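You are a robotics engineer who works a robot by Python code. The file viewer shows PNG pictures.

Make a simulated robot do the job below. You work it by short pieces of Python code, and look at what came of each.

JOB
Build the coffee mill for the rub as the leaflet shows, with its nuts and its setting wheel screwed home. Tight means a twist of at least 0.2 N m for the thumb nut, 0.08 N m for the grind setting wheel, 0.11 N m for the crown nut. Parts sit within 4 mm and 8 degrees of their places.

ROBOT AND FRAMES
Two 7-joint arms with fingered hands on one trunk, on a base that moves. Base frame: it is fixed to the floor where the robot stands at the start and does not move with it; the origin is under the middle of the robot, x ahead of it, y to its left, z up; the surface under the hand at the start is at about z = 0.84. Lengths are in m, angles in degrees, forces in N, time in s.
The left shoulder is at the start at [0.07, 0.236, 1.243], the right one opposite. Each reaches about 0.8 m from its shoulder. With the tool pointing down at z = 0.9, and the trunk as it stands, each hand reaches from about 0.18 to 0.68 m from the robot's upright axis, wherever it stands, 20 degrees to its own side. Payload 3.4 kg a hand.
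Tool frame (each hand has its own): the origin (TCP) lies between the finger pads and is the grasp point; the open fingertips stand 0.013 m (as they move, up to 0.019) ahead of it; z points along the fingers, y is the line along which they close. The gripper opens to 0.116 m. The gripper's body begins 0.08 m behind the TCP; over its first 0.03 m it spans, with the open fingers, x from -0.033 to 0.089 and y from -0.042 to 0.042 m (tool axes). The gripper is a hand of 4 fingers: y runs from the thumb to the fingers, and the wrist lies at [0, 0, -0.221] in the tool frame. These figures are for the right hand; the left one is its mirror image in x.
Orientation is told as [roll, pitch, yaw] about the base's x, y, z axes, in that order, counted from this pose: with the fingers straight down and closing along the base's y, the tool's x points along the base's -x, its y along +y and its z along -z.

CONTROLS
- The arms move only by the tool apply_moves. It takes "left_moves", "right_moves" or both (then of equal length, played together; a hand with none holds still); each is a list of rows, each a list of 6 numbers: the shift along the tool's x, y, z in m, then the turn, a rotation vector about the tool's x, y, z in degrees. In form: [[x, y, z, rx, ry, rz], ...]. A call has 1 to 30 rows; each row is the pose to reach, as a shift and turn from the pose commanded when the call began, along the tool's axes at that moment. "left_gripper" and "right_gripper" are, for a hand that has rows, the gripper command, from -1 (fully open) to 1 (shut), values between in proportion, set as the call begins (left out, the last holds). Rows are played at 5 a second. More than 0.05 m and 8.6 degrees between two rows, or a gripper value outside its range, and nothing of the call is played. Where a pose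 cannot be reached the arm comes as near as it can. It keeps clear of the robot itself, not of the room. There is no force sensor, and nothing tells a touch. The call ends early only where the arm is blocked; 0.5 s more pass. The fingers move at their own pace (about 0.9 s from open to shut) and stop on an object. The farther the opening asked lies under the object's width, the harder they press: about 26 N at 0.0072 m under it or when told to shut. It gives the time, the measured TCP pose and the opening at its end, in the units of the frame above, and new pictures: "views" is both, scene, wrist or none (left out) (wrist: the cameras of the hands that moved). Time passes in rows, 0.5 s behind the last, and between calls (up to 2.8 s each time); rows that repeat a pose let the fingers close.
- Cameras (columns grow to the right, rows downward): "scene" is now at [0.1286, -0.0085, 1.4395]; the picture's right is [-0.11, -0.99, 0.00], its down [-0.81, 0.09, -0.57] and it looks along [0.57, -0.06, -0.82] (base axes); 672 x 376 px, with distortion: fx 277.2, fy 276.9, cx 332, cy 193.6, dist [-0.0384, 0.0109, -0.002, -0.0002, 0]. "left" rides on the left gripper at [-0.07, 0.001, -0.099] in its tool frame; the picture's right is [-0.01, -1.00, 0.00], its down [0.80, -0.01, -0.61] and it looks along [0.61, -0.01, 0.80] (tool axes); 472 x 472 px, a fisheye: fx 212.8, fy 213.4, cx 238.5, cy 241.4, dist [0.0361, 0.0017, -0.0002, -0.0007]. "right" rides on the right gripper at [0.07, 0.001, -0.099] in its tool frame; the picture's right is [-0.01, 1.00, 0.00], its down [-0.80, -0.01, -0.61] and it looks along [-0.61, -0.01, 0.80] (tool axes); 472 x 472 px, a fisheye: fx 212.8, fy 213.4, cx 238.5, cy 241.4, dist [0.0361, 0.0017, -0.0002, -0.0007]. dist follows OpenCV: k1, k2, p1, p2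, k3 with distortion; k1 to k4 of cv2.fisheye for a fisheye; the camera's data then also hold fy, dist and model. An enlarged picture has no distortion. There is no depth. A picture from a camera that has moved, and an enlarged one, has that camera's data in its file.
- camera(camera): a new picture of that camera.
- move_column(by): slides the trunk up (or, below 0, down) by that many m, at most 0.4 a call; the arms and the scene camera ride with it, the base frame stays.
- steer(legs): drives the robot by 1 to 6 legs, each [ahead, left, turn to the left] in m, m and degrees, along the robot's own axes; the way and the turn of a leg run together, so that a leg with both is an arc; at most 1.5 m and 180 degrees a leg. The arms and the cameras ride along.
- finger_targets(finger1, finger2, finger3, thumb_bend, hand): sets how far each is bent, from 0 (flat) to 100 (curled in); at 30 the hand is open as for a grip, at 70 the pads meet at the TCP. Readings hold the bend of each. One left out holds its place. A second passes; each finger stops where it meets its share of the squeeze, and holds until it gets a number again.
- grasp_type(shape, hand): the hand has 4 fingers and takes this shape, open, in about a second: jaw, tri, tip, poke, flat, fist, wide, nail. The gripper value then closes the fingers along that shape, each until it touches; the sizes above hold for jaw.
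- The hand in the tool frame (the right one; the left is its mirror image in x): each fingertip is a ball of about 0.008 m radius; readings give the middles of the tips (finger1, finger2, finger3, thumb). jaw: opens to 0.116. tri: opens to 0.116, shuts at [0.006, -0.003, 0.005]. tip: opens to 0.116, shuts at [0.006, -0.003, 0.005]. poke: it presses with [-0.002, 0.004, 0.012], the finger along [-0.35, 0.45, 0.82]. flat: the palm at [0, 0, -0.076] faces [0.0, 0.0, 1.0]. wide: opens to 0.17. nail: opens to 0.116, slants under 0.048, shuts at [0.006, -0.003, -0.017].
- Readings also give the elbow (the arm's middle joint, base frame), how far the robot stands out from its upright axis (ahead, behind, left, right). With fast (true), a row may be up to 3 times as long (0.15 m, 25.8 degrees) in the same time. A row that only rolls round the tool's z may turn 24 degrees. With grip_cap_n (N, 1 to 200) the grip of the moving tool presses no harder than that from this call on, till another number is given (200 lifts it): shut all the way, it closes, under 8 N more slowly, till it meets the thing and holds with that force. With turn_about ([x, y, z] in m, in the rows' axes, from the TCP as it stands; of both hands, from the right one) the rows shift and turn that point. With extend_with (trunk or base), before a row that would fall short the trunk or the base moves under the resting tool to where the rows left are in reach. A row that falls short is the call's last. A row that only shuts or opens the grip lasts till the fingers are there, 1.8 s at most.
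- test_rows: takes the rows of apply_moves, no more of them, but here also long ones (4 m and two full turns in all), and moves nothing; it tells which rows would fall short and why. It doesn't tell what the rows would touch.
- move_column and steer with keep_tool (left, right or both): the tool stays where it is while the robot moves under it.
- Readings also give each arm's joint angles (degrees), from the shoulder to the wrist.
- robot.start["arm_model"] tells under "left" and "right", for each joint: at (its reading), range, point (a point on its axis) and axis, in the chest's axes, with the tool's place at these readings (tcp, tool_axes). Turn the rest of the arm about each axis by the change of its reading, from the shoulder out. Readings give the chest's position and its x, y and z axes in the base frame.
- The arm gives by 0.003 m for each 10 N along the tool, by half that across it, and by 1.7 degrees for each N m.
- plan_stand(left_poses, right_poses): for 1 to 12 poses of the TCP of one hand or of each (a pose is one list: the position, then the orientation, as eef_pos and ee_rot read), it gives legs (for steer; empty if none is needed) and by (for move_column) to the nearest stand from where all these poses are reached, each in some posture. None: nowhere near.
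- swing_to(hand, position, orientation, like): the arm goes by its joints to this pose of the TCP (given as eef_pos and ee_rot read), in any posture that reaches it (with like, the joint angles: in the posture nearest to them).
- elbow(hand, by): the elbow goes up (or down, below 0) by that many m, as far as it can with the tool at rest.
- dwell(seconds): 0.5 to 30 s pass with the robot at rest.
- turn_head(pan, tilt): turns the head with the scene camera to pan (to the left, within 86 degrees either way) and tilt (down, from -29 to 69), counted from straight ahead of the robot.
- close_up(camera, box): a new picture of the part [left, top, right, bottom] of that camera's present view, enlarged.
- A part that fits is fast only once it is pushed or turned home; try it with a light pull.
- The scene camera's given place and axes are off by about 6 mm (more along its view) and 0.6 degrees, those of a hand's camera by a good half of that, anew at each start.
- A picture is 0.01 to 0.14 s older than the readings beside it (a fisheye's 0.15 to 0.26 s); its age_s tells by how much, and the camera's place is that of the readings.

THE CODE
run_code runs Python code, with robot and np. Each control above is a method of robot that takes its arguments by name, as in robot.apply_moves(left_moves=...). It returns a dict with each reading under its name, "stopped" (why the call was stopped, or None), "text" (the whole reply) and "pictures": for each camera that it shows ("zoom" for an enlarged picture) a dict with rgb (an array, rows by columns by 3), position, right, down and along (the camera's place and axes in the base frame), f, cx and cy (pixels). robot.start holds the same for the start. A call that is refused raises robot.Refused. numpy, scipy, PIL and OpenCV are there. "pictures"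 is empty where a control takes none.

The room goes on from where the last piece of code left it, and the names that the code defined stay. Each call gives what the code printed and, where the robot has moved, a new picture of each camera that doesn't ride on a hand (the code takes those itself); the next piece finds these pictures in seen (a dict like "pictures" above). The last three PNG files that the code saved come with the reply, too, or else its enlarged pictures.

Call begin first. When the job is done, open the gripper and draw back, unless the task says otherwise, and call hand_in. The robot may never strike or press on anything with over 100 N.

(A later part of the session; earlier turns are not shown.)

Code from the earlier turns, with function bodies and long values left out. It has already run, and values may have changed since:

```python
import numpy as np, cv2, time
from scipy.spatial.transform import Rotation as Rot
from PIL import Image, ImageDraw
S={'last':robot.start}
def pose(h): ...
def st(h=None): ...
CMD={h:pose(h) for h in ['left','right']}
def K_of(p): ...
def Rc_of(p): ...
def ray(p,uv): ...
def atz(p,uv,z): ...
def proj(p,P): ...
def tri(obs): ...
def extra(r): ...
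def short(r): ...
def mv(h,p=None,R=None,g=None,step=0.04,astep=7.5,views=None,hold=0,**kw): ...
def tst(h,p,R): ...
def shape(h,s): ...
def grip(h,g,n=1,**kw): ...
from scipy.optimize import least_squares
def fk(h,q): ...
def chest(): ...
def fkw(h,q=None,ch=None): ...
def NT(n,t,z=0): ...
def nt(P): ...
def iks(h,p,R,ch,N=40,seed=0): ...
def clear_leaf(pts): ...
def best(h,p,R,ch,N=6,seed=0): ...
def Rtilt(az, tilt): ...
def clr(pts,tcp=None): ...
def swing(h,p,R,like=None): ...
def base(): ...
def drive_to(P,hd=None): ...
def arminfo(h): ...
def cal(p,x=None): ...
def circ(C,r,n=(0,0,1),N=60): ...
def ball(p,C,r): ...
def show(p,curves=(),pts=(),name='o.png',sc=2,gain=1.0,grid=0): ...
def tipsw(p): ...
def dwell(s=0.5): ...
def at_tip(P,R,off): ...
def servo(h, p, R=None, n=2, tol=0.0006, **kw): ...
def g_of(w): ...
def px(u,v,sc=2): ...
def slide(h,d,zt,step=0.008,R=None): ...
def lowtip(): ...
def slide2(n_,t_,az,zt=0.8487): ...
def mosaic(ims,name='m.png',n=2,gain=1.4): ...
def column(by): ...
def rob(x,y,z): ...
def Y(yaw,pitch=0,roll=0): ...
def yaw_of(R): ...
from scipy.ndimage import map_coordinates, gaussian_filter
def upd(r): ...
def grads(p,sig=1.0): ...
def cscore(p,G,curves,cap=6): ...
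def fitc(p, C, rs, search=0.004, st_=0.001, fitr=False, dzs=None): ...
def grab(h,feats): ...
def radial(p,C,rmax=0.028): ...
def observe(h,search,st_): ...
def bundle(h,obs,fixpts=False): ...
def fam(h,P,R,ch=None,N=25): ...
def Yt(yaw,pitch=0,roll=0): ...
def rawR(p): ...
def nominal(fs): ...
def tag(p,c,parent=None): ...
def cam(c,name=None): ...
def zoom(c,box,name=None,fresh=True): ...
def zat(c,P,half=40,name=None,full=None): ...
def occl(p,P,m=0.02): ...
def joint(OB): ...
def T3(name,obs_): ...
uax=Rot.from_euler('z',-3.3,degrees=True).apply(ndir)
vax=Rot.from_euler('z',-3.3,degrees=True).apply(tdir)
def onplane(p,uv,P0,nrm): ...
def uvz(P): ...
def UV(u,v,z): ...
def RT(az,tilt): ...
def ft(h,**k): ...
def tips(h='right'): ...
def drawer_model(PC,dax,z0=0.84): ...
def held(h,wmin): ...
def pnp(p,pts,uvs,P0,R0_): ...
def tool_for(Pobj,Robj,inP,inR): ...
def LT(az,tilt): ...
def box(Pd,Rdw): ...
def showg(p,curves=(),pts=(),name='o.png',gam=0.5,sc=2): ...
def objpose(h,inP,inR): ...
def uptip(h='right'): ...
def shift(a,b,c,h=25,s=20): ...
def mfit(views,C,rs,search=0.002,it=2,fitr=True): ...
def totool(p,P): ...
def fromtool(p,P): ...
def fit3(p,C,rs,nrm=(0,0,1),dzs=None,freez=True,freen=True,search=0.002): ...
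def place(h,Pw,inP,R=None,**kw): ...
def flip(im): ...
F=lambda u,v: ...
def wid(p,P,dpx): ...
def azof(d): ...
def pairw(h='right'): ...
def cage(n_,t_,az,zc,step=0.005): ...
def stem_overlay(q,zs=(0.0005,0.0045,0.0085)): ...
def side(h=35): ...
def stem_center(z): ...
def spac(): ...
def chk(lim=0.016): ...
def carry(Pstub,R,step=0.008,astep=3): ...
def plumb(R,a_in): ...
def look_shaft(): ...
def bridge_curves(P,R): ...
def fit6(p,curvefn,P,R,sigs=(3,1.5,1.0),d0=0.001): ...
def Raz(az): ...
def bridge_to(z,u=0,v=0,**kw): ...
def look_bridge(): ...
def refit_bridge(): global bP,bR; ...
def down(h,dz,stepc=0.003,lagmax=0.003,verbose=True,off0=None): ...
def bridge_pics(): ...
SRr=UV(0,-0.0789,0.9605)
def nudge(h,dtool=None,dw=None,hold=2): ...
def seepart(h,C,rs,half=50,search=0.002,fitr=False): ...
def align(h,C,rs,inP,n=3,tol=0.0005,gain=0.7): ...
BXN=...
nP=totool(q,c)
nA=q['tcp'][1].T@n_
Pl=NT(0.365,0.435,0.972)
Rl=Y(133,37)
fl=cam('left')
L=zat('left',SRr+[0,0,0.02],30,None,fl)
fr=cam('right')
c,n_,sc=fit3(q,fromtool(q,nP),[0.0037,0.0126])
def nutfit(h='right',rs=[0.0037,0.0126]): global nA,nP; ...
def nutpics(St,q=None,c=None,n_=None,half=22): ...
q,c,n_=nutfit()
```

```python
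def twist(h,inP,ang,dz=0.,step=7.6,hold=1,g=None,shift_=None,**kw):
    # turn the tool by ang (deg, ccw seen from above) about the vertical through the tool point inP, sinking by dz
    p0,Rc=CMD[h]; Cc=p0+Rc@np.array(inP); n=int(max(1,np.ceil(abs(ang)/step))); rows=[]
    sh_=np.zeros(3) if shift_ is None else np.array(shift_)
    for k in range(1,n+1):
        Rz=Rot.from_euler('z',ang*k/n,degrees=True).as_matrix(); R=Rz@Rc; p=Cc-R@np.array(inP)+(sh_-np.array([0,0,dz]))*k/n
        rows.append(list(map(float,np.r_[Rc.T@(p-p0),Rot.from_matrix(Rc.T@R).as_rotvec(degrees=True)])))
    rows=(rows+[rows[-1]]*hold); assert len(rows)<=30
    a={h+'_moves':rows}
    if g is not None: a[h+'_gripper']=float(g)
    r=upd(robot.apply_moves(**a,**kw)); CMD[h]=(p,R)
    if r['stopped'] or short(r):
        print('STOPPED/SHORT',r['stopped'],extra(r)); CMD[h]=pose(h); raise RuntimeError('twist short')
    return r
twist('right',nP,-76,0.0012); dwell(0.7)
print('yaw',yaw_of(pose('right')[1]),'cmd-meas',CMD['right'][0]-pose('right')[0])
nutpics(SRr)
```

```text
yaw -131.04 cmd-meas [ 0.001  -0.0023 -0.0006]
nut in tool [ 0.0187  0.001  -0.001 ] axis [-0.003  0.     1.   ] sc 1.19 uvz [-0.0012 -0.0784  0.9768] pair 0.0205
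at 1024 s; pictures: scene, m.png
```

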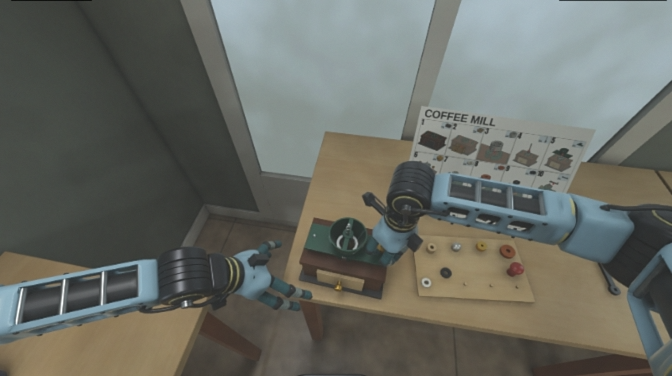

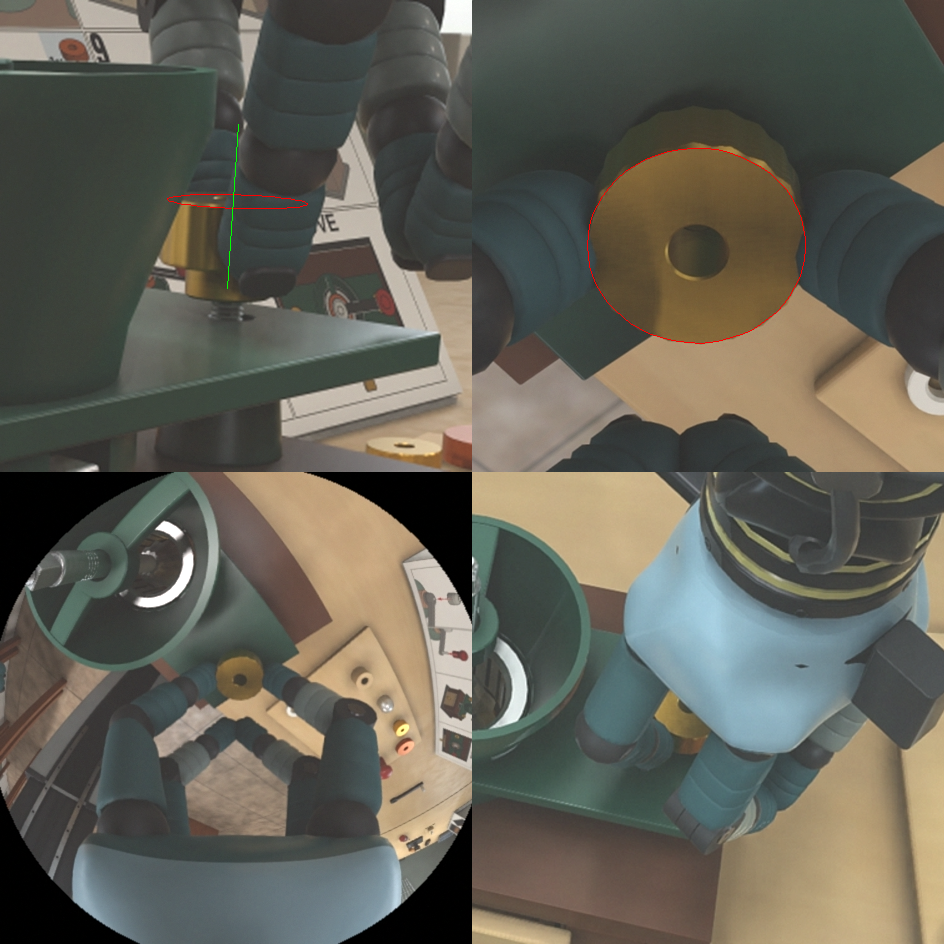

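```python
grip('right',g_of(0.035),4); dwell(0.7); tips('right')
nutpics(SRr)
```

```text
right w 0.0351 [58.0, 58.0, 58.0, 58.0] [[0.0196, 0.0264, 0.0053], [-0.0191, 0.026, 0.0048], [-0.0195, -0.0249, 0.0045], [0.0184, -0.0259, 0.0048]]
nut in tool [ 0.0187 -0.0001 -0.0024] axis [-0.009  0.003  1.   ] sc 1.39 uvz [ 0.     -0.0785  0.977 ] pair 0.0363
at 1026 s; pictures: scene, m.png
```

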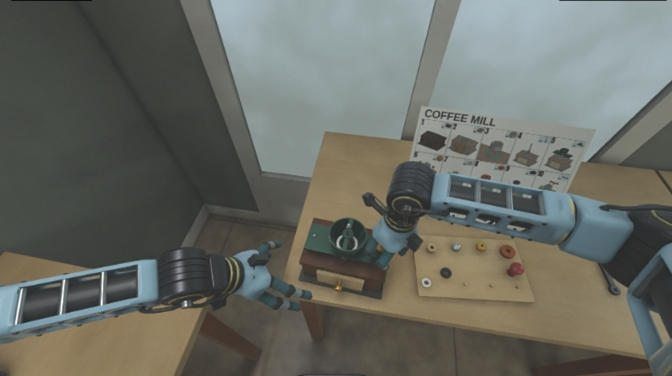

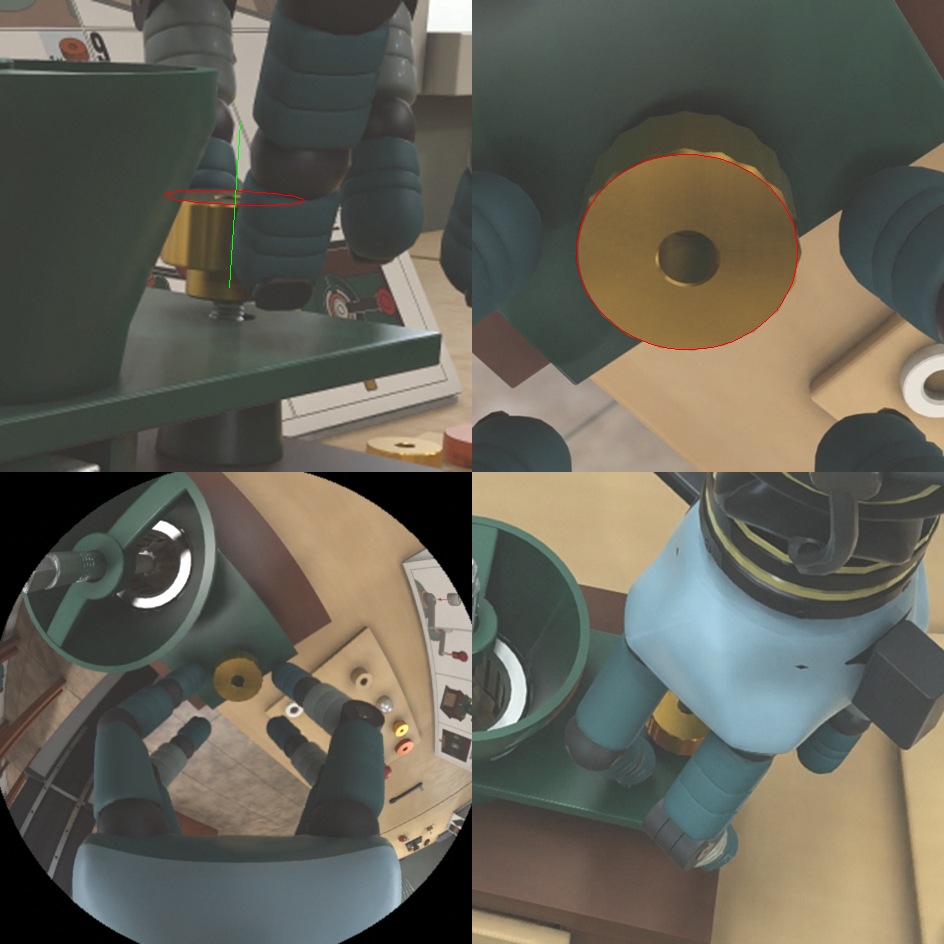

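```python
fl=cam('left'); u,v=proj(fl,SRr+[0,0,0.004]); LBOX=[int(u-15),int(v-15),int(u+15),int(v+15)]
NT0=np.array([0.019,0,-0.0008])
def seenut(h,guess,rs,box,half=50):
    q=zoom(h,box); c,n_,sc=fit3(q,fromtool(q,guess),rs,freen=False); return q,c,totool(q,c),sc
LOG=[]
def stroke(h,St,rs,tgt,ang,box,cap=12,wopen=0.035,pitch=0.00125,press=0.0004,side=None,tol=0.0007,zfix=None,step=7.6,nclose=4):
    # from the stroke's end with the fingers open: turn back, centre, pinch, turn clockwise, open
    twist(h,tgt,ang,0,step=8.4,hold=2); dwell(0.6)
    for k in range(3):
        q,c,it,sc=seenut(h,tgt,rs,box); e=it-tgt
        if sc<0.6 or np.abs(e).max()>0.005: show(q,[circ(c,rs[-1])]); raise RuntimeError(f'nut not seen {it} {sc}')
        if np.abs(e[:2]).max()<tol and abs(e[2])<0.0012 or k==2: break
        nudge(h,e*0.8)
    if side: LOG.append(flip(zoom(*side)['rgb']))
    grip(h,1,nclose,grip_cap_n=cap); w=pairw(h)
    twist(h,tgt,-ang,pitch*ang/360+press,step=step,hold=1); w2=pairw(h); yw=yaw_of(pose(h)[1])-yaw_of(CMD[h][1])
    grip(h,g_of(wopen),3); mv(h,CMD[h][0]+[0,0,press])
    print(f't {S["last"]["t"]:.0f} in tool',np.round(it,4),'z',round(c[2],4),'sc',round(sc,2),'k',k,'pair',round(w,4),round(w2,4),'yawlag',round(yw,2))
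    return c
for i in range(4): stroke('right',SRr,[0.0037,0.0126],NT0,76,BXN,side=('left',LBOX))
mosaic(LOG[-4:])
```

```text
t 1037 in tool [ 0.0184 -0.0001 -0.0007] z 0.9765 sc 1.32 k 1 pair 0.0231 0.0207 yawlag 0.06
t 1047 in tool [ 0.0192  0.0004 -0.001 ] z 0.9758 sc 1.39 k 0 pair 0.0228 0.0187 yawlag 0.26
t 1058 in tool [ 0.0195 -0.0006 -0.0008] z 0.9759 sc 1.37 k 0 pair 0.0208 0.0212 yawlag -0.04
t 1069 in tool [ 0.0186 -0.0005 -0.001 ] z 0.977 sc 1.34 k 1 pair 0.0221 0.0199 yawlag 0.26
at 1069 s; pictures: scene, m.png
```

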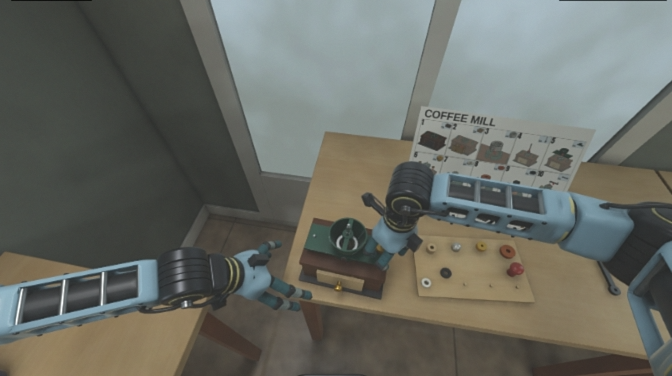

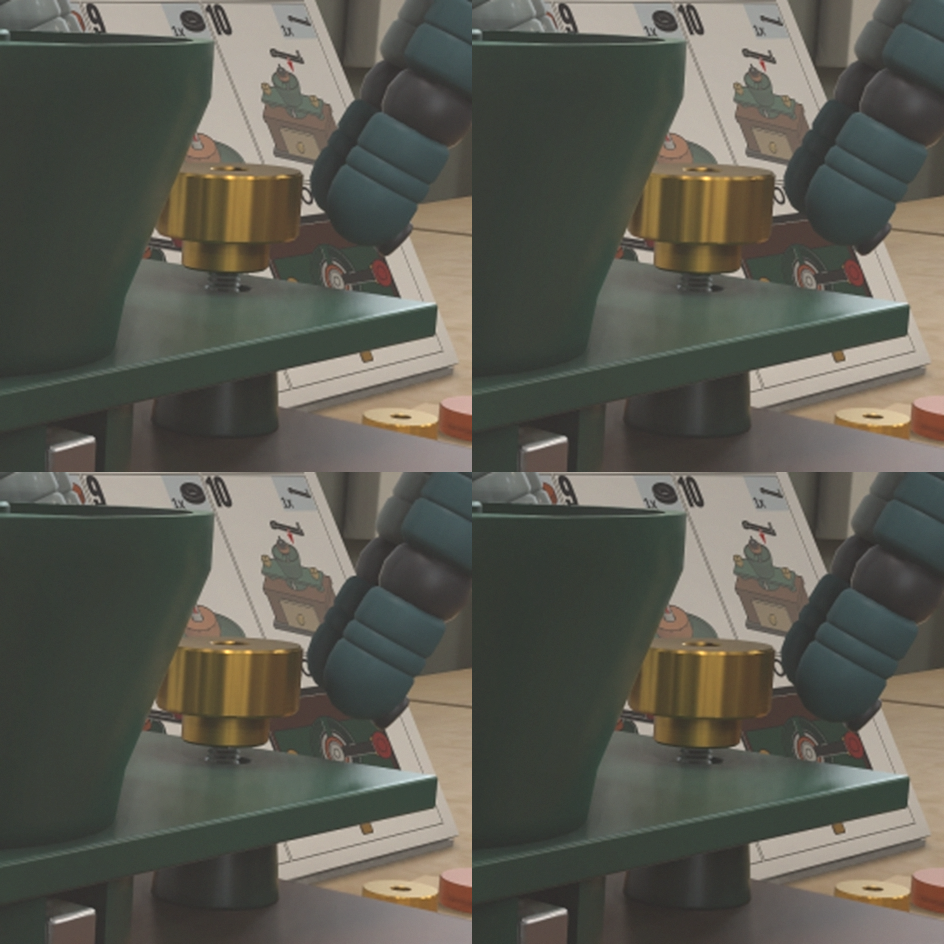

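```python
def edge_row(im,c0,c1,r0,r1):
    a=np.array(im,float)[r0:r1,c0:c1]; y=(a[...,0]-a[...,2]).mean(1); d=-np.gradient(gaussian_filter(y,1.0)); i=int(np.argmax(d))
    if 0<i<len(d)-1: i=i+0.5*(d[i-1]-d[i+1])/(d[i-1]-2*d[i]+d[i+1])
    return r0+i
for i in range(10): stroke('right',SRr,[0.0037,0.0126],NT0,76,BXN,side=('left',LBOX),pitch=0.001)
print([round(edge_row(im,200,250,262,310),1) for im in LOG])
mosaic([LOG[-7],LOG[-5],LOG[-3],LOG[-1]])
```

```text
t 1081 in tool [ 0.0189  0.     -0.0011] z 0.9756 sc 1.43 k 2 pair 0.0238 0.0189 yawlag 0.06
t 1091 in tool [ 0.0197 -0.0002 -0.0013] z 0.9759 sc 1.37 k 0 pair 0.0205 0.0197 yawlag 0.06
t 1102 in tool [ 0.019  -0.0004 -0.0012] z 0.9759 sc 1.33 k 1 pair 0.0185 0.0197 yawlag -0.04
t 1113 in tool [ 0.0186  0.     -0.001 ] z 0.9755 sc 1.33 k 1 pair 0.0218 0.0205 yawlag 0.36
t 1124 in tool [ 0.0184 -0.0001 -0.0009] z 0.9754 sc 1.32 k 1 pair 0.0242 0.0194 yawlag 0.16
t 1134 in tool [ 0.0194  0.0003 -0.0018] z 0.975 sc 1.34 k 0 pair 0.0204 0.0211 yawlag 0.36
t 1145 in tool [ 0.0195 -0.0003 -0.0007] z 0.9744 sc 1.32 k 1 pair 0.0204 0.0204 yawlag 0.16
t 1155 in tool [ 0.0183  0.0002 -0.0007] z 0.9741 sc 1.33 k 0 pair 0.0201 0.0201 yawlag 0.26
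t 1166 in tool [ 0.0189 -0.0001 -0.0011] z 0.9746 sc 1.35 k 1 pair 0.024 0.0197 yawlag -0.04
t 1180 in tool [ 0.019  -0.0008 -0.001 ] z 0.974 sc 1.36 k 2 pair 0.0195 0.0193 yawlag 0.06
[np.float64(270.8), np.float64(271.5), np.float64(273.0), np.float64(274.2), np.float64(275.3), np.float64(276.2), np.float64(277.5), np.float64(278.3), np.float64(279.6), np.float64(280.7), np.float64(281.8), np.float64(282.8), np.float64(284.0), np.float64(285.0)]
at 1179 s; pictures: scene, m.png
```

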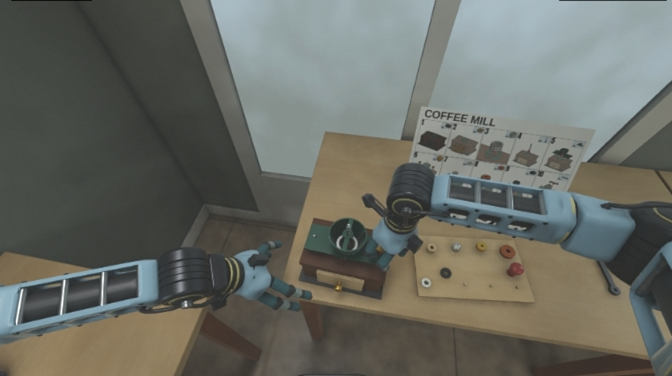

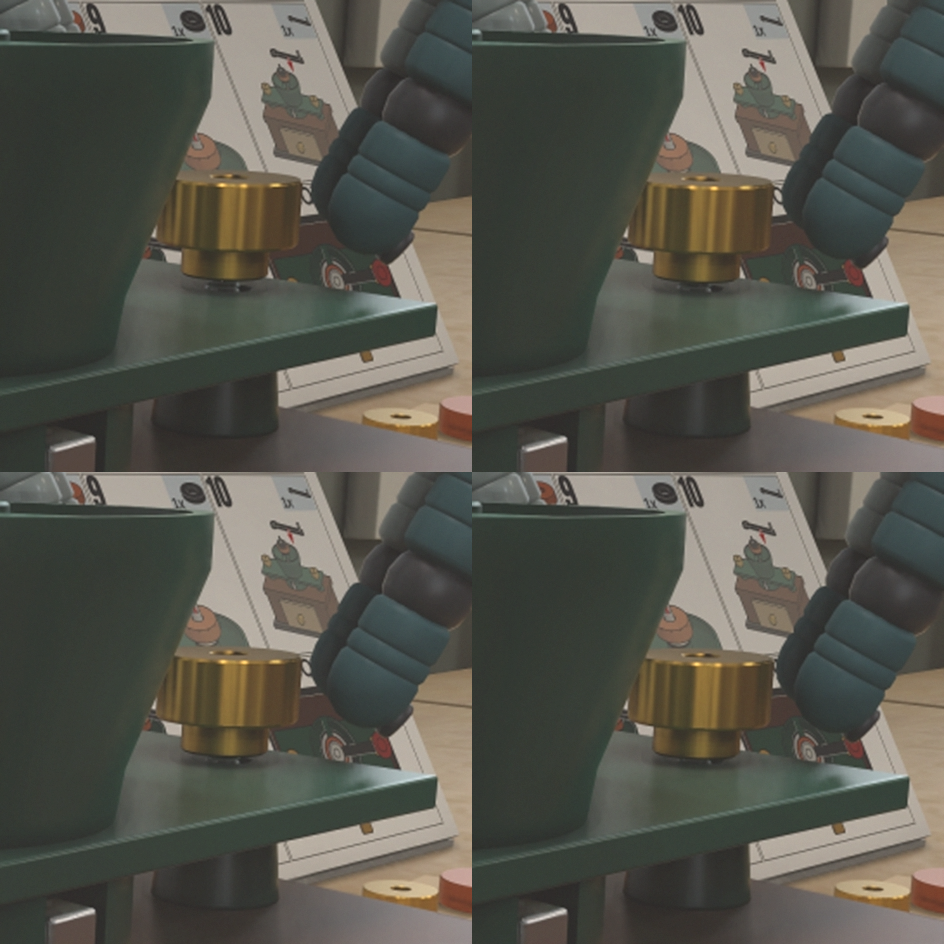

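```python
for i in range(9):
    stroke('right',SRr,[0.0037,0.0126],NT0,76,BXN,side=('left',LBOX),pitch=0.001)
    e=[edge_row(im,200,250,262,310) for im in LOG[-2:]]; print(np.round(e,2))
    if e[1]-e[0]<0.6: break
mosaic(LOG[-4:])
```

```text
t 1192 in tool [ 0.0192  0.0002 -0.0008] z 0.9739 sc 1.34 k 2 pair 0.0236 0.0194 yawlag 0.16
[285.   286.22]
t 1203 in tool [ 0.019  -0.0002 -0.0006] z 0.9729 sc 1.39 k 1 pair 0.025 0.0206 yawlag 0.36
[286.22 287.04]
t 1215 in tool [ 0.0184 -0.0005 -0.0009] z 0.9734 sc 1.37 k 1 pair 0.02 0.02 yawlag 0.36
[287.04 288.23]
t 1227 in tool [ 0.0189  0.0003 -0.0005] z 0.9737 sc 1.39 k 2 pair 0.023 0.0195 yawlag 0.36
[288.23 289.55]
t 1236 in tool [ 0.0195  0.0002 -0.0008] z 0.9728 sc 1.36 k 0 pair 0.0193 0.0193 yawlag 0.26
[289.55 290.39]
t 1246 in tool [ 0.0197 -0.0002 -0.0016] z 0.9737 sc 1.43 k 0 pair 0.0212 0.0202 yawlag 0.26
[290.39 291.28]
t 1257 in tool [ 0.0187  0.0003 -0.0008] z 0.9729 sc 1.33 k 1 pair 0.0224 0.0177 yawlag -0.04
[291.28 262.74]
at 1257 s; pictures: scene, m.png
```

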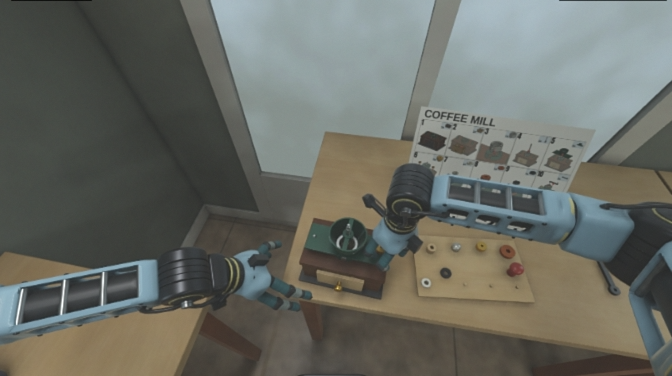

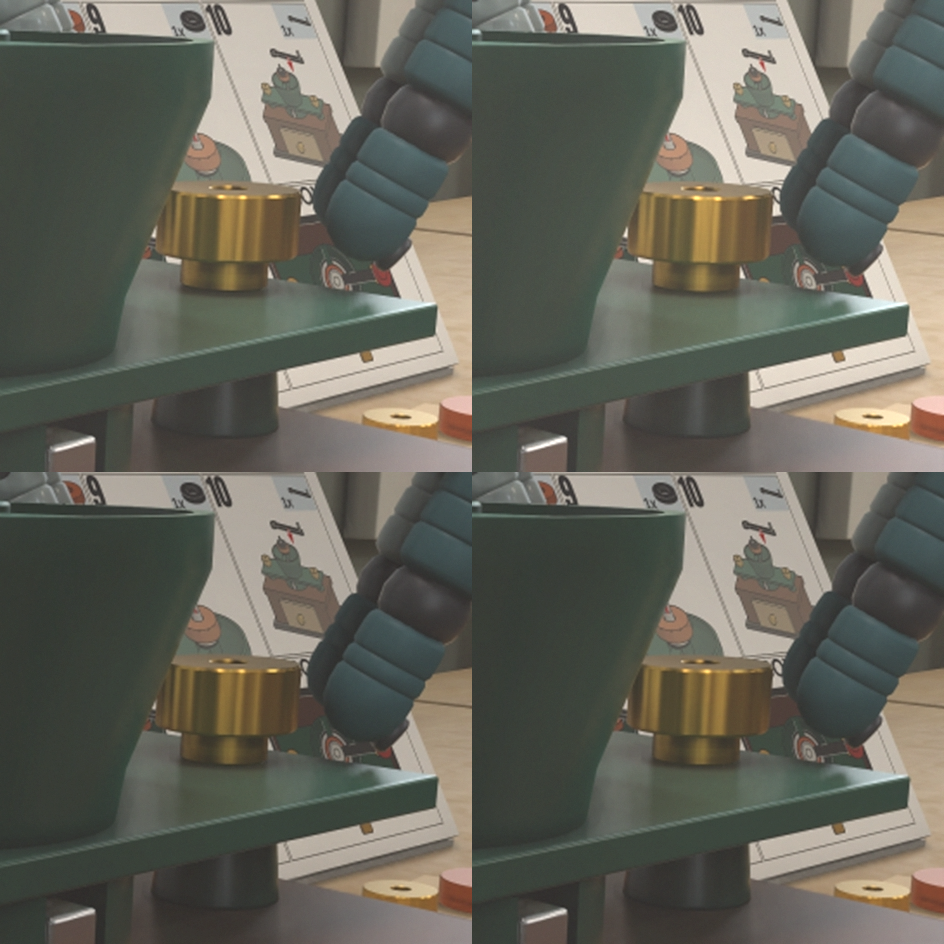

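```python
print([round(edge_row(im,200,250,275,310),2) for im in LOG[-5:]])
for i in range(5):
    stroke('right',SRr,[0.0037,0.0126],NT0,76,BXN,side=('left',LBOX),pitch=0.001)
    e=[edge_row(im,200,250,275,310) for im in LOG[-2:]]; print(np.round(e,2))
    if e[1]-e[0]<0.4: break
mosaic(LOG[-4:])
```

```text
[np.float64(288.23), np.float64(289.55), np.float64(290.39), np.float64(291.28), np.float64(291.69)]
t 1269 in tool [ 0.0191 -0.0003 -0.0011] z 0.9726 sc 1.37 k 1 pair 0.0251 0.0169 yawlag 0.16
[291.69 291.8 ]
at 1269 s; pictures: scene, m.png
```

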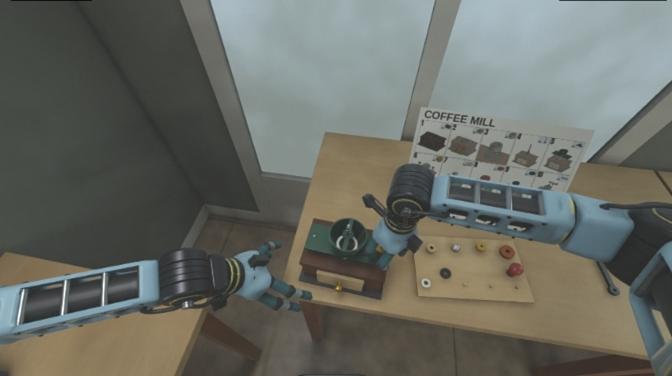

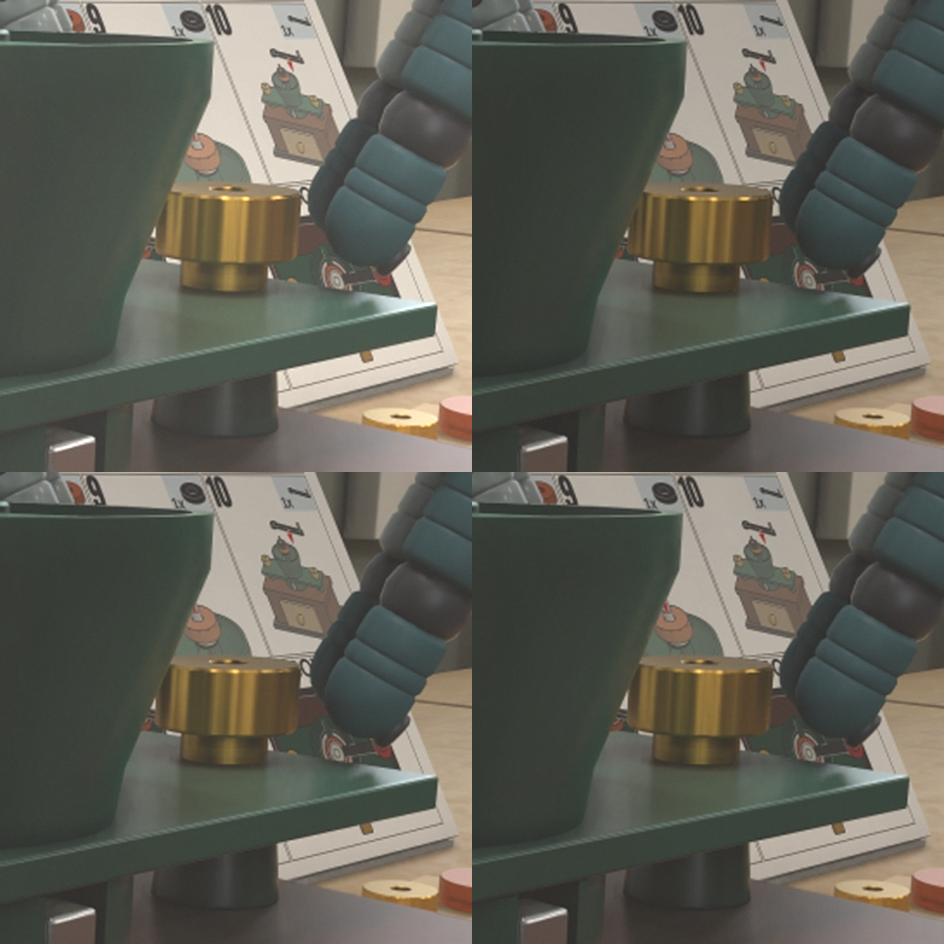

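```python
twist('right',NT0,76,0,step=8.4,hold=2); dwell(0.6)
def unwrap(q,c,r0,r1,dz=0.,nr=40,nth=720):
    th=np.radians(np.arange(nth)*360/nth); rr=np.linspace(r0,r1,nr)
    P=c+np.stack([np.outer(rr,np.cos(th)),np.outer(rr,np.sin(th)),np.full((nr,nth),dz)],-1)
    uv=proj(q,P.reshape(-1,3)); a=q['rgb'].astype(float)
    return np.stack([map_coordinates(a[...,k],[uv[:,1],uv[:,0]],order=1,mode='nearest').reshape(nr,nth) for k in range(3)],-1)
q,c,it,sc=seenut('right',NT0,[0.0037,0.0126],BXN); print(it,sc)
u1=unwrap(q,c,0.0105,0.015,0); u2=unwrap(q,c,0.0105,0.015,-0.0115)
Image.fromarray(np.clip(np.vstack([u1,u2])*1.8,0,255).astype(np.uint8)).resize((1440,480),Image.BICUBIC).save('z1.png')
show(q,[circ(c,0.0126)],gain=1.6);
```

```text
[ 0.02   -0.0009 -0.001 ] 1.3765038242711163
at 1272 s; pictures: scene, z1.png, o.png
```

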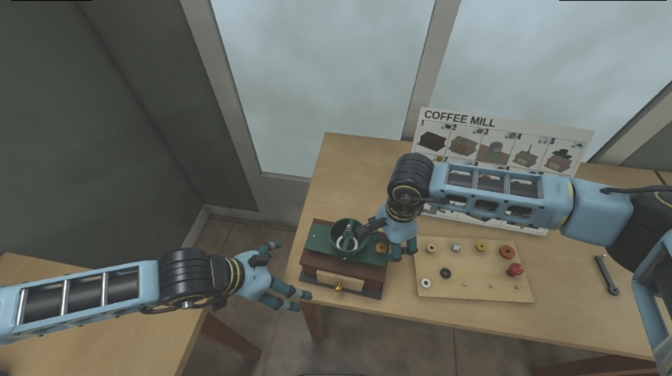

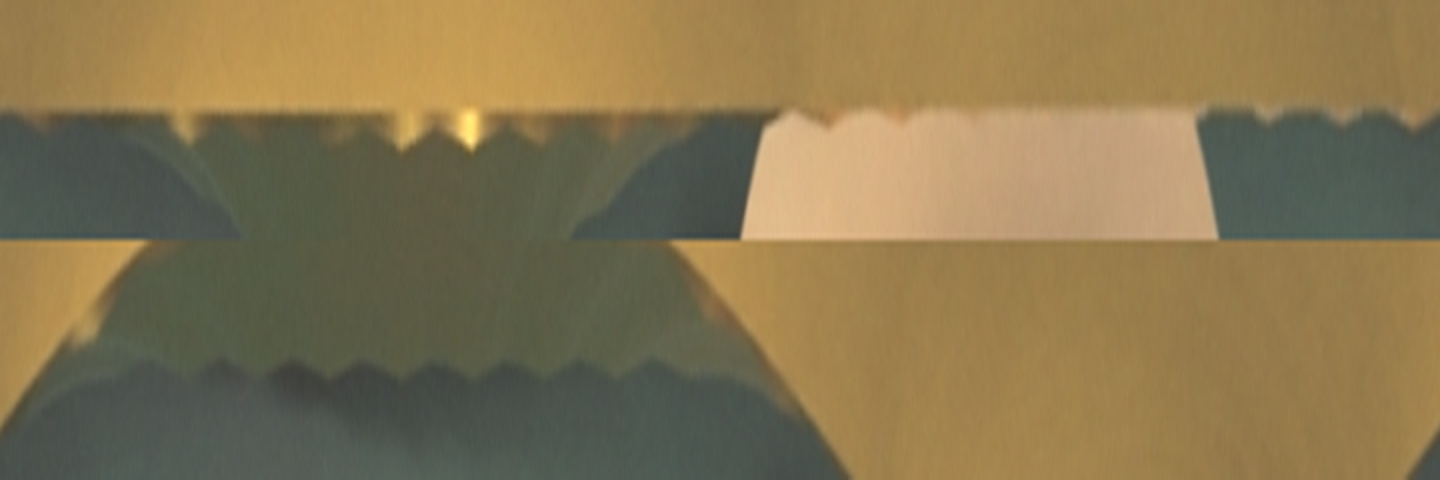

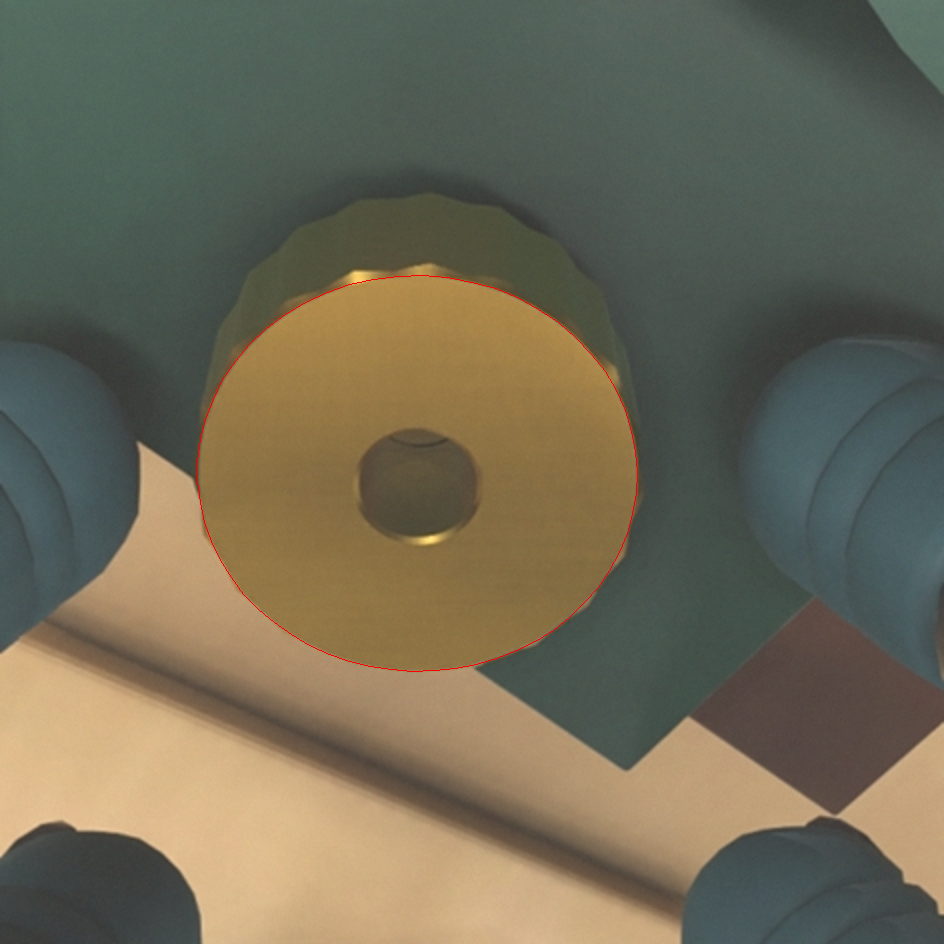

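```python
def phase(q,c,N=20,r0=0.0123,r1=0.0134,dz=-0.0115,win=45):
    u=unwrap(q,c,r0,r1,dz,nr=12); y=((u[...,0]-u[...,2])/(u.sum(-1)+1)).mean(0); th=np.arange(720)*0.5
    d=q['position']-c; az=np.degrees(np.arctan2(d[1],d[0])); x=(th-az+180)%360-180
    w=np.where(np.abs(x)<win,np.cos(np.pi*x/(2*win))**2,0); y=y-gaussian_filter(y,720/N*0.6,mode='wrap')
    z=(w*y*np.exp(1j*np.radians(N*th))).sum()/w.sum(); return (np.degrees(np.angle(z))/N)%(360/N),abs(z)
print(phase(q,c))
def tighten(h,rs,tgt,box,total,stp,cap=200,g=1,ph=phase,dz=0.0,verbose=True):
    for k in range(3):
        q,c,it,sc=seenut(h,tgt,rs,box); e=it-tgt
        if np.abs(e[:2]).max()<0.0006 and abs(e[2])<0.001 or k==2: break
        nudge(h,e*0.8)
    print('start',np.round(it,4),'phase',np.round(ph(q,c),3))
    grip(h,g,6,grip_cap_n=cap); dwell(0.5); out=[]
    for k in range(int(total/stp)+1):
        if k: twist(h,tgt,-stp,dz,hold=0)
        lagy=yaw_of(pose(h)[1])-yaw_of(CMD[h][1]); q,c,it,sc=seenut(h,it,rs,box); p_,a_=ph(q,c); out.append((k*stp,lagy,p_))
        if verbose: print(k*stp,'lag',round(lagy,2),'phase',round(p_,1),round(a_,3),'in',np.round(it,4),'pair',round(pairw(h),4),'J7',S['last'][h+'_joint angles'][6])
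    return q,c,out
q,c,out=tighten('right',[0.0037,0.0126],NT0,BXN,48,6)
tips('right')
show(q,[circ(c,0.0126)],gain=1.6);
```

```text
(np.float64(10.07269280461976), np.float64(0.005871764226584932))
start [ 0.019   0.0007 -0.0014] phase [9.777 0.005]
0 lag -0.04 phase 10.1 0.005 in [ 0.0191  0.0008 -0.0015] pair 0.0198 J7 -137.0
6 lag 0.66 phase 9.8 0.005 in [ 0.0189  0.0009 -0.0014] pair 0.018 J7 -131.3
12 lag 0.56 phase 8.4 0.005 in [ 0.019   0.0008 -0.0007] pair 0.018 J7 -125.0
18 lag 0.86 phase 3.8 0.005 in [ 0.0191  0.0007 -0.0007] pair 0.018 J7 -119.2
24 lag 0.46 phase 16.6 0.005 in [ 0.0193  0.0007 -0.0005] pair 0.018 J7 -112.6
30 lag 0.06 phase 17.2 0.006 in [ 0.0226  0.001  -0.0003] pair 0.0184 J7 -106.1
36 lag 0.26 phase 16.6 0.007 in [ 0.0231  0.0007 -0.0005] pair 0.0162 J7 -100.2
42 lag -0.04 phase 17.1 0.009 in [ 0.0261  0.0002 -0.001 ] pair 0.0151 J7 -93.7
48 lag 0.16 phase 17.2 0.009 in [ 0.0262 -0.0001 -0.0007] pair 0.0139 J7 -87.7
right w 0.0126 [66.0, 72.0, 72.0, 64.0] [[0.0184, 0.0144, 0.0033], [-0.0183, 0.0051, 0.0044], [-0.0194, -0.0043, 0.0036], [0.0171, -0.0155, 0.0038]]
at 1285 s; pictures: scene, o.png
```

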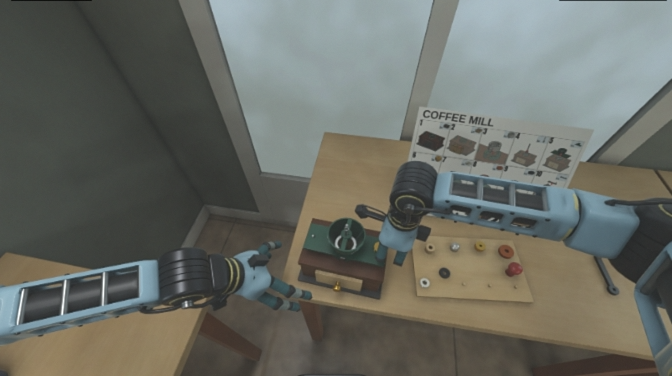

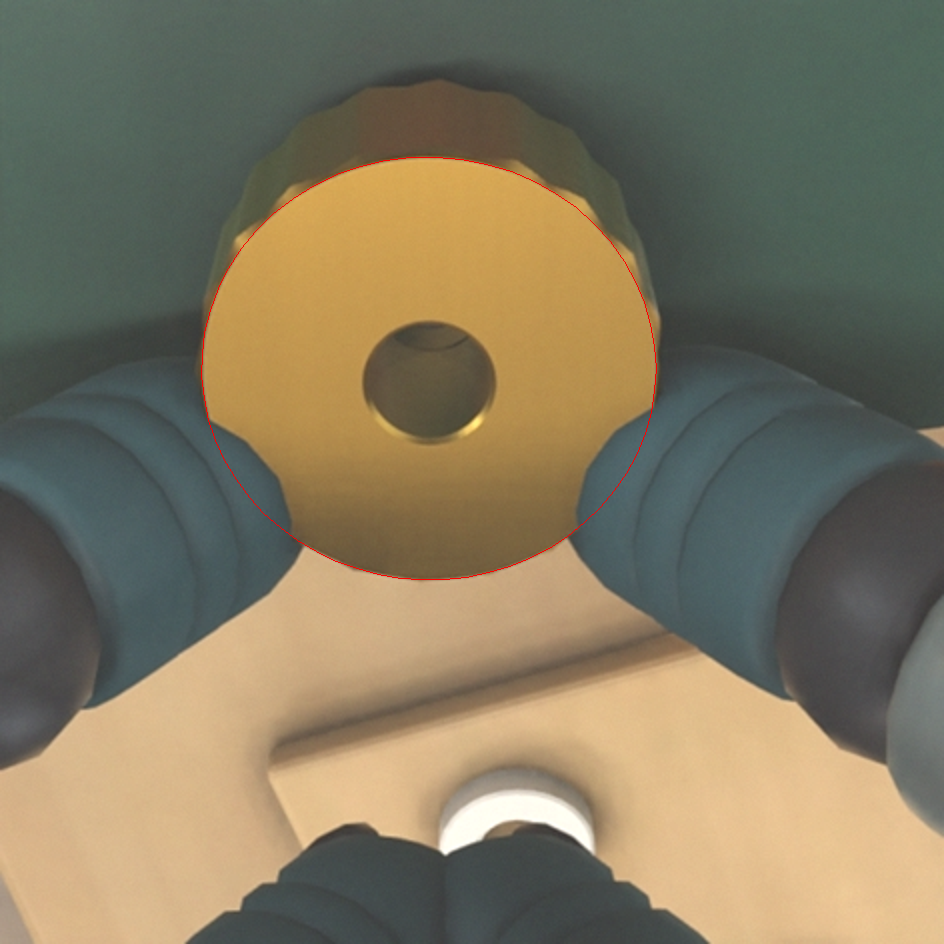

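```python
print('cmd-meas',CMD['right'][0]-pose('right')[0], 'nut',uvz(c))
grip('right',g_of(0.035),4); dwell(0.7)
q,c,it,sc=seenut('right',it,[0.0037,0.0126],BXN); print(it,uvz(c),phase(q,c),'cmd-meas',CMD['right'][0]-pose('right')[0])
L=zoom('left',LBOX)
fr=cam('right'); q2=zat('right',UV(0,0,1.0),80,None,fr)
mosaic([LOG[-1],flip(L['rgb']),fr['rgb'],show(q2,[circ(UV(0,0,1.001),0.042),circ(UV(0,0,1.001),0.012)],name=None,sc=1)])
```

```text
cmd-meas [0.003  0.0052 0.0004] nut [ 0.0004 -0.0782  0.9731]
[0.0186 0.0009 0.    ] [ 0.     -0.0784  0.9732] (np.float64(17.730519580826307), np.float64(0.00476965217011125)) cmd-meas [ 0.0001 -0.0013 -0.0012]
at 1288 s; pictures: scene, m.png
```

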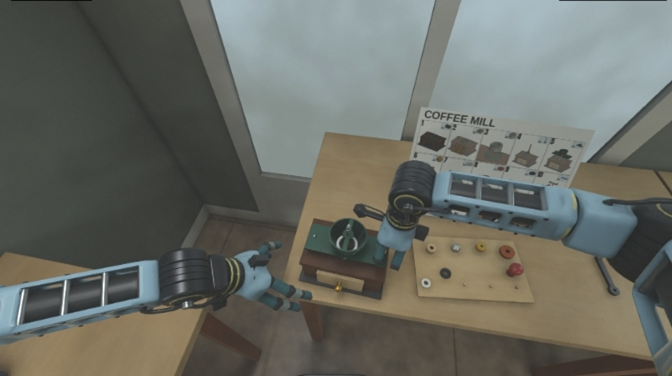

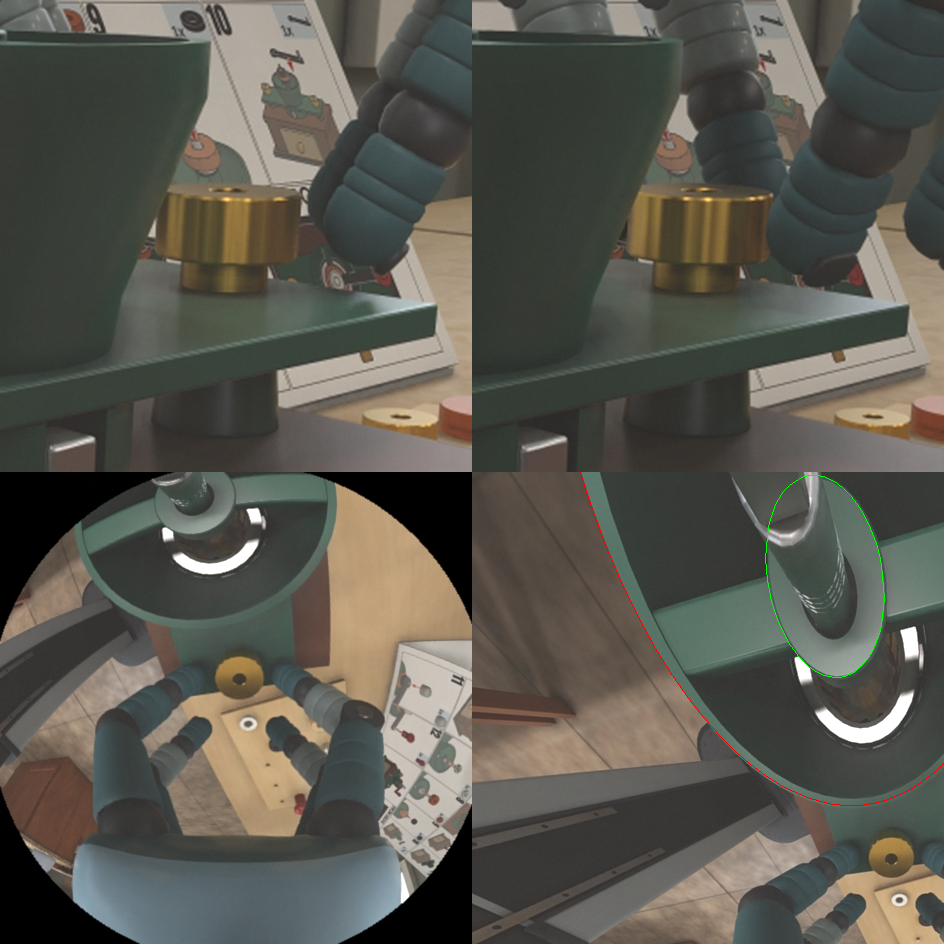

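```python
def rays(p,uv):
    return np.array([ray(p,x)[1] for x in uv])
def relrot(pa,pb,show_=False):
    # rotation (base axes, deg) of the camera from picture pa to pb, from table and floor features
    ga,gb=[cv2.cvtColor(x['rgb'],cv2.COLOR_RGB2GRAY).astype(np.float32) for x in (pa,pb)]
    ga,gb=[np.clip(128+60*(g_-cv2.GaussianBlur(g_,(0,0),8))/(cv2.GaussianBlur(g_,(0,0),8)*0.25+5),0,255).astype(np.uint8) for g_ in (ga,gb)]
    m=np.zeros_like(ga); cv2.circle(m,(238,241),215,255,-1); m[345:]=0
    f0=cv2.goodFeaturesToTrack(ga,500,0.02,5,mask=m)
    f1,ok,er=cv2.calcOpticalFlowPyrLK(ga,gb,f0,None,winSize=(13,13),maxLevel=2); fb,ok2,_=cv2.calcOpticalFlowPyrLK(gb,ga,f1,None,winSize=(13,13),maxLevel=2)
    k=(ok[:,0]==1)&(np.linalg.norm(fb-f0,axis=2)[:,0]<0.1)&(er[:,0]<12); f0,f1=f0[k,0],f1[k,0]
    da,db=rays(pa,f0),rays(pa,f1); o=pa['position']; X=[];keep=[]
    Rt,Pt=pa['tcp'][1],pa['tcp'][0]
    for d in da:
        good=d[2]<-0.15; Pz=lambda z:o+d*(z-o[2])/d[2]
        if good:
            for z in (1.04,1.0,0.955,0.93,0.88):
                a=uvz(Pz(z))
                if abs(a[0])<(0.05 if z>0.94 else 0.09) and abs(a[1])<(0.05 if z>0.99 else 0.11) and z<o[2]: good=False
            P=Pz(0.843); a=nt(P)
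            if a[0]>0.64 and -0.3<a[1]<0.25: good=False
            if not(a[0]>0.36 and a[1]<0.463 and a[0]<0.87): P=Pz(0.0)
        X.append(P if good else o); keep.append(good)
    keep=np.array(keep); X=np.array(X)[keep]; db=db[keep]; f0=f0[keep]
    def res(x):
        v=X-o-x[3:]*0.01; v/=np.linalg.norm(v,axis=1)[:,None]; return ((v-Rot.from_rotvec(x[:3],degrees=True).apply(db))*213).ravel()
    s_=least_squares(res,np.zeros(6),loss='cauchy',f_scale=0.3); s_=least_squares(res,s_.x,loss='cauchy',f_scale=0.1)
    inl=np.linalg.norm(res(s_.x).reshape(-1,3),axis=1)<0.3
    if show_:
        im=pa['rgb'].copy()
        for u_,i_ in zip(f0,inl): cv2.circle(im,tuple(int(z) for z in u_),2,(0,255,0) if i_ else (255,0,0),-1)
        Image.fromarray(im).resize((944,944)).save('o.png')
    return np.round(s_.x[:3],3),np.round(s_.x[3:]*10,2),int(inl.sum()),len(X)
def torque_try(h,rs,tgt,box,wind,cap=200,ph=phase,back=True,wopen=0.035,step=4,show_=False):
    for k in range(3):
        q,c,it,sc=seenut(h,tgt,rs,box); e=it-tgt
        if np.abs(e[:2]).max()<0.0006 and abs(e[2])<0.001 or k==2: break
        nudge(h,e*0.8)
    p0=ph(q,c)[0]
    grip(h,1,6,grip_cap_n=cap); twist(h,tgt,-wind,0,step=step,hold=1)
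    lagy=yaw_of(pose(h)[1])-yaw_of(CMD[h][1]); pa=cam(h); q,c,it1,sc=seenut(h,it,rs,box); p1=ph(q,c)[0]; w=pairw(h)
    grip(h,g_of(wopen),4); dwell(0.5); pb=cam(h); q,c,it2,sc=seenut(h,it,rs,box); p2=ph(q,c)[0]
    print(f'wind {wind} phase {p0:.1f}->{p1:.1f}->{p2:.1f} lag {lagy:.2f} pair {w:.4f} in',np.round(it1-it,4),'release',relrot(pa,pb,show_))
    if back: twist(h,tgt,wind,0,hold=2); dwell(0.5)
twist('right',NT0,25,0,hold=2); dwell(0.5)
for wnd in (0.01,8,14): torque_try('right',[0.0037,0.0126],NT0,BXN,wnd,show_=True)
```

```text
wind 0.01 phase 17.9->0.1->0.2 lag -0.03 pair 0.0191 in [ 0.0001 -0.0002 -0.0003] release (array([ 0.078, -0.   , -0.13 ]), array([-0.48, -0.2 ,  1.16]), 20, 22)
wind 8 phase 18.0->15.9->17.5 lag 0.16 pair 0.0187 in [ 0.0012 -0.     -0.0002] release (array([ 0.022,  0.046, -1.455]), array([ 1.24, -0.15, -0.59]), 12, 15)
wind 14 phase 17.7->16.6->17.6 lag 0.36 pair 0.0175 in [ 0.0022  0.0004 -0.0006] release (array([-0.74 , -0.365, -0.15 ]), array([ -7.38,  -4.03, -10.29]), 6, 15)
at 1314 s; pictures: scene, o.png
```

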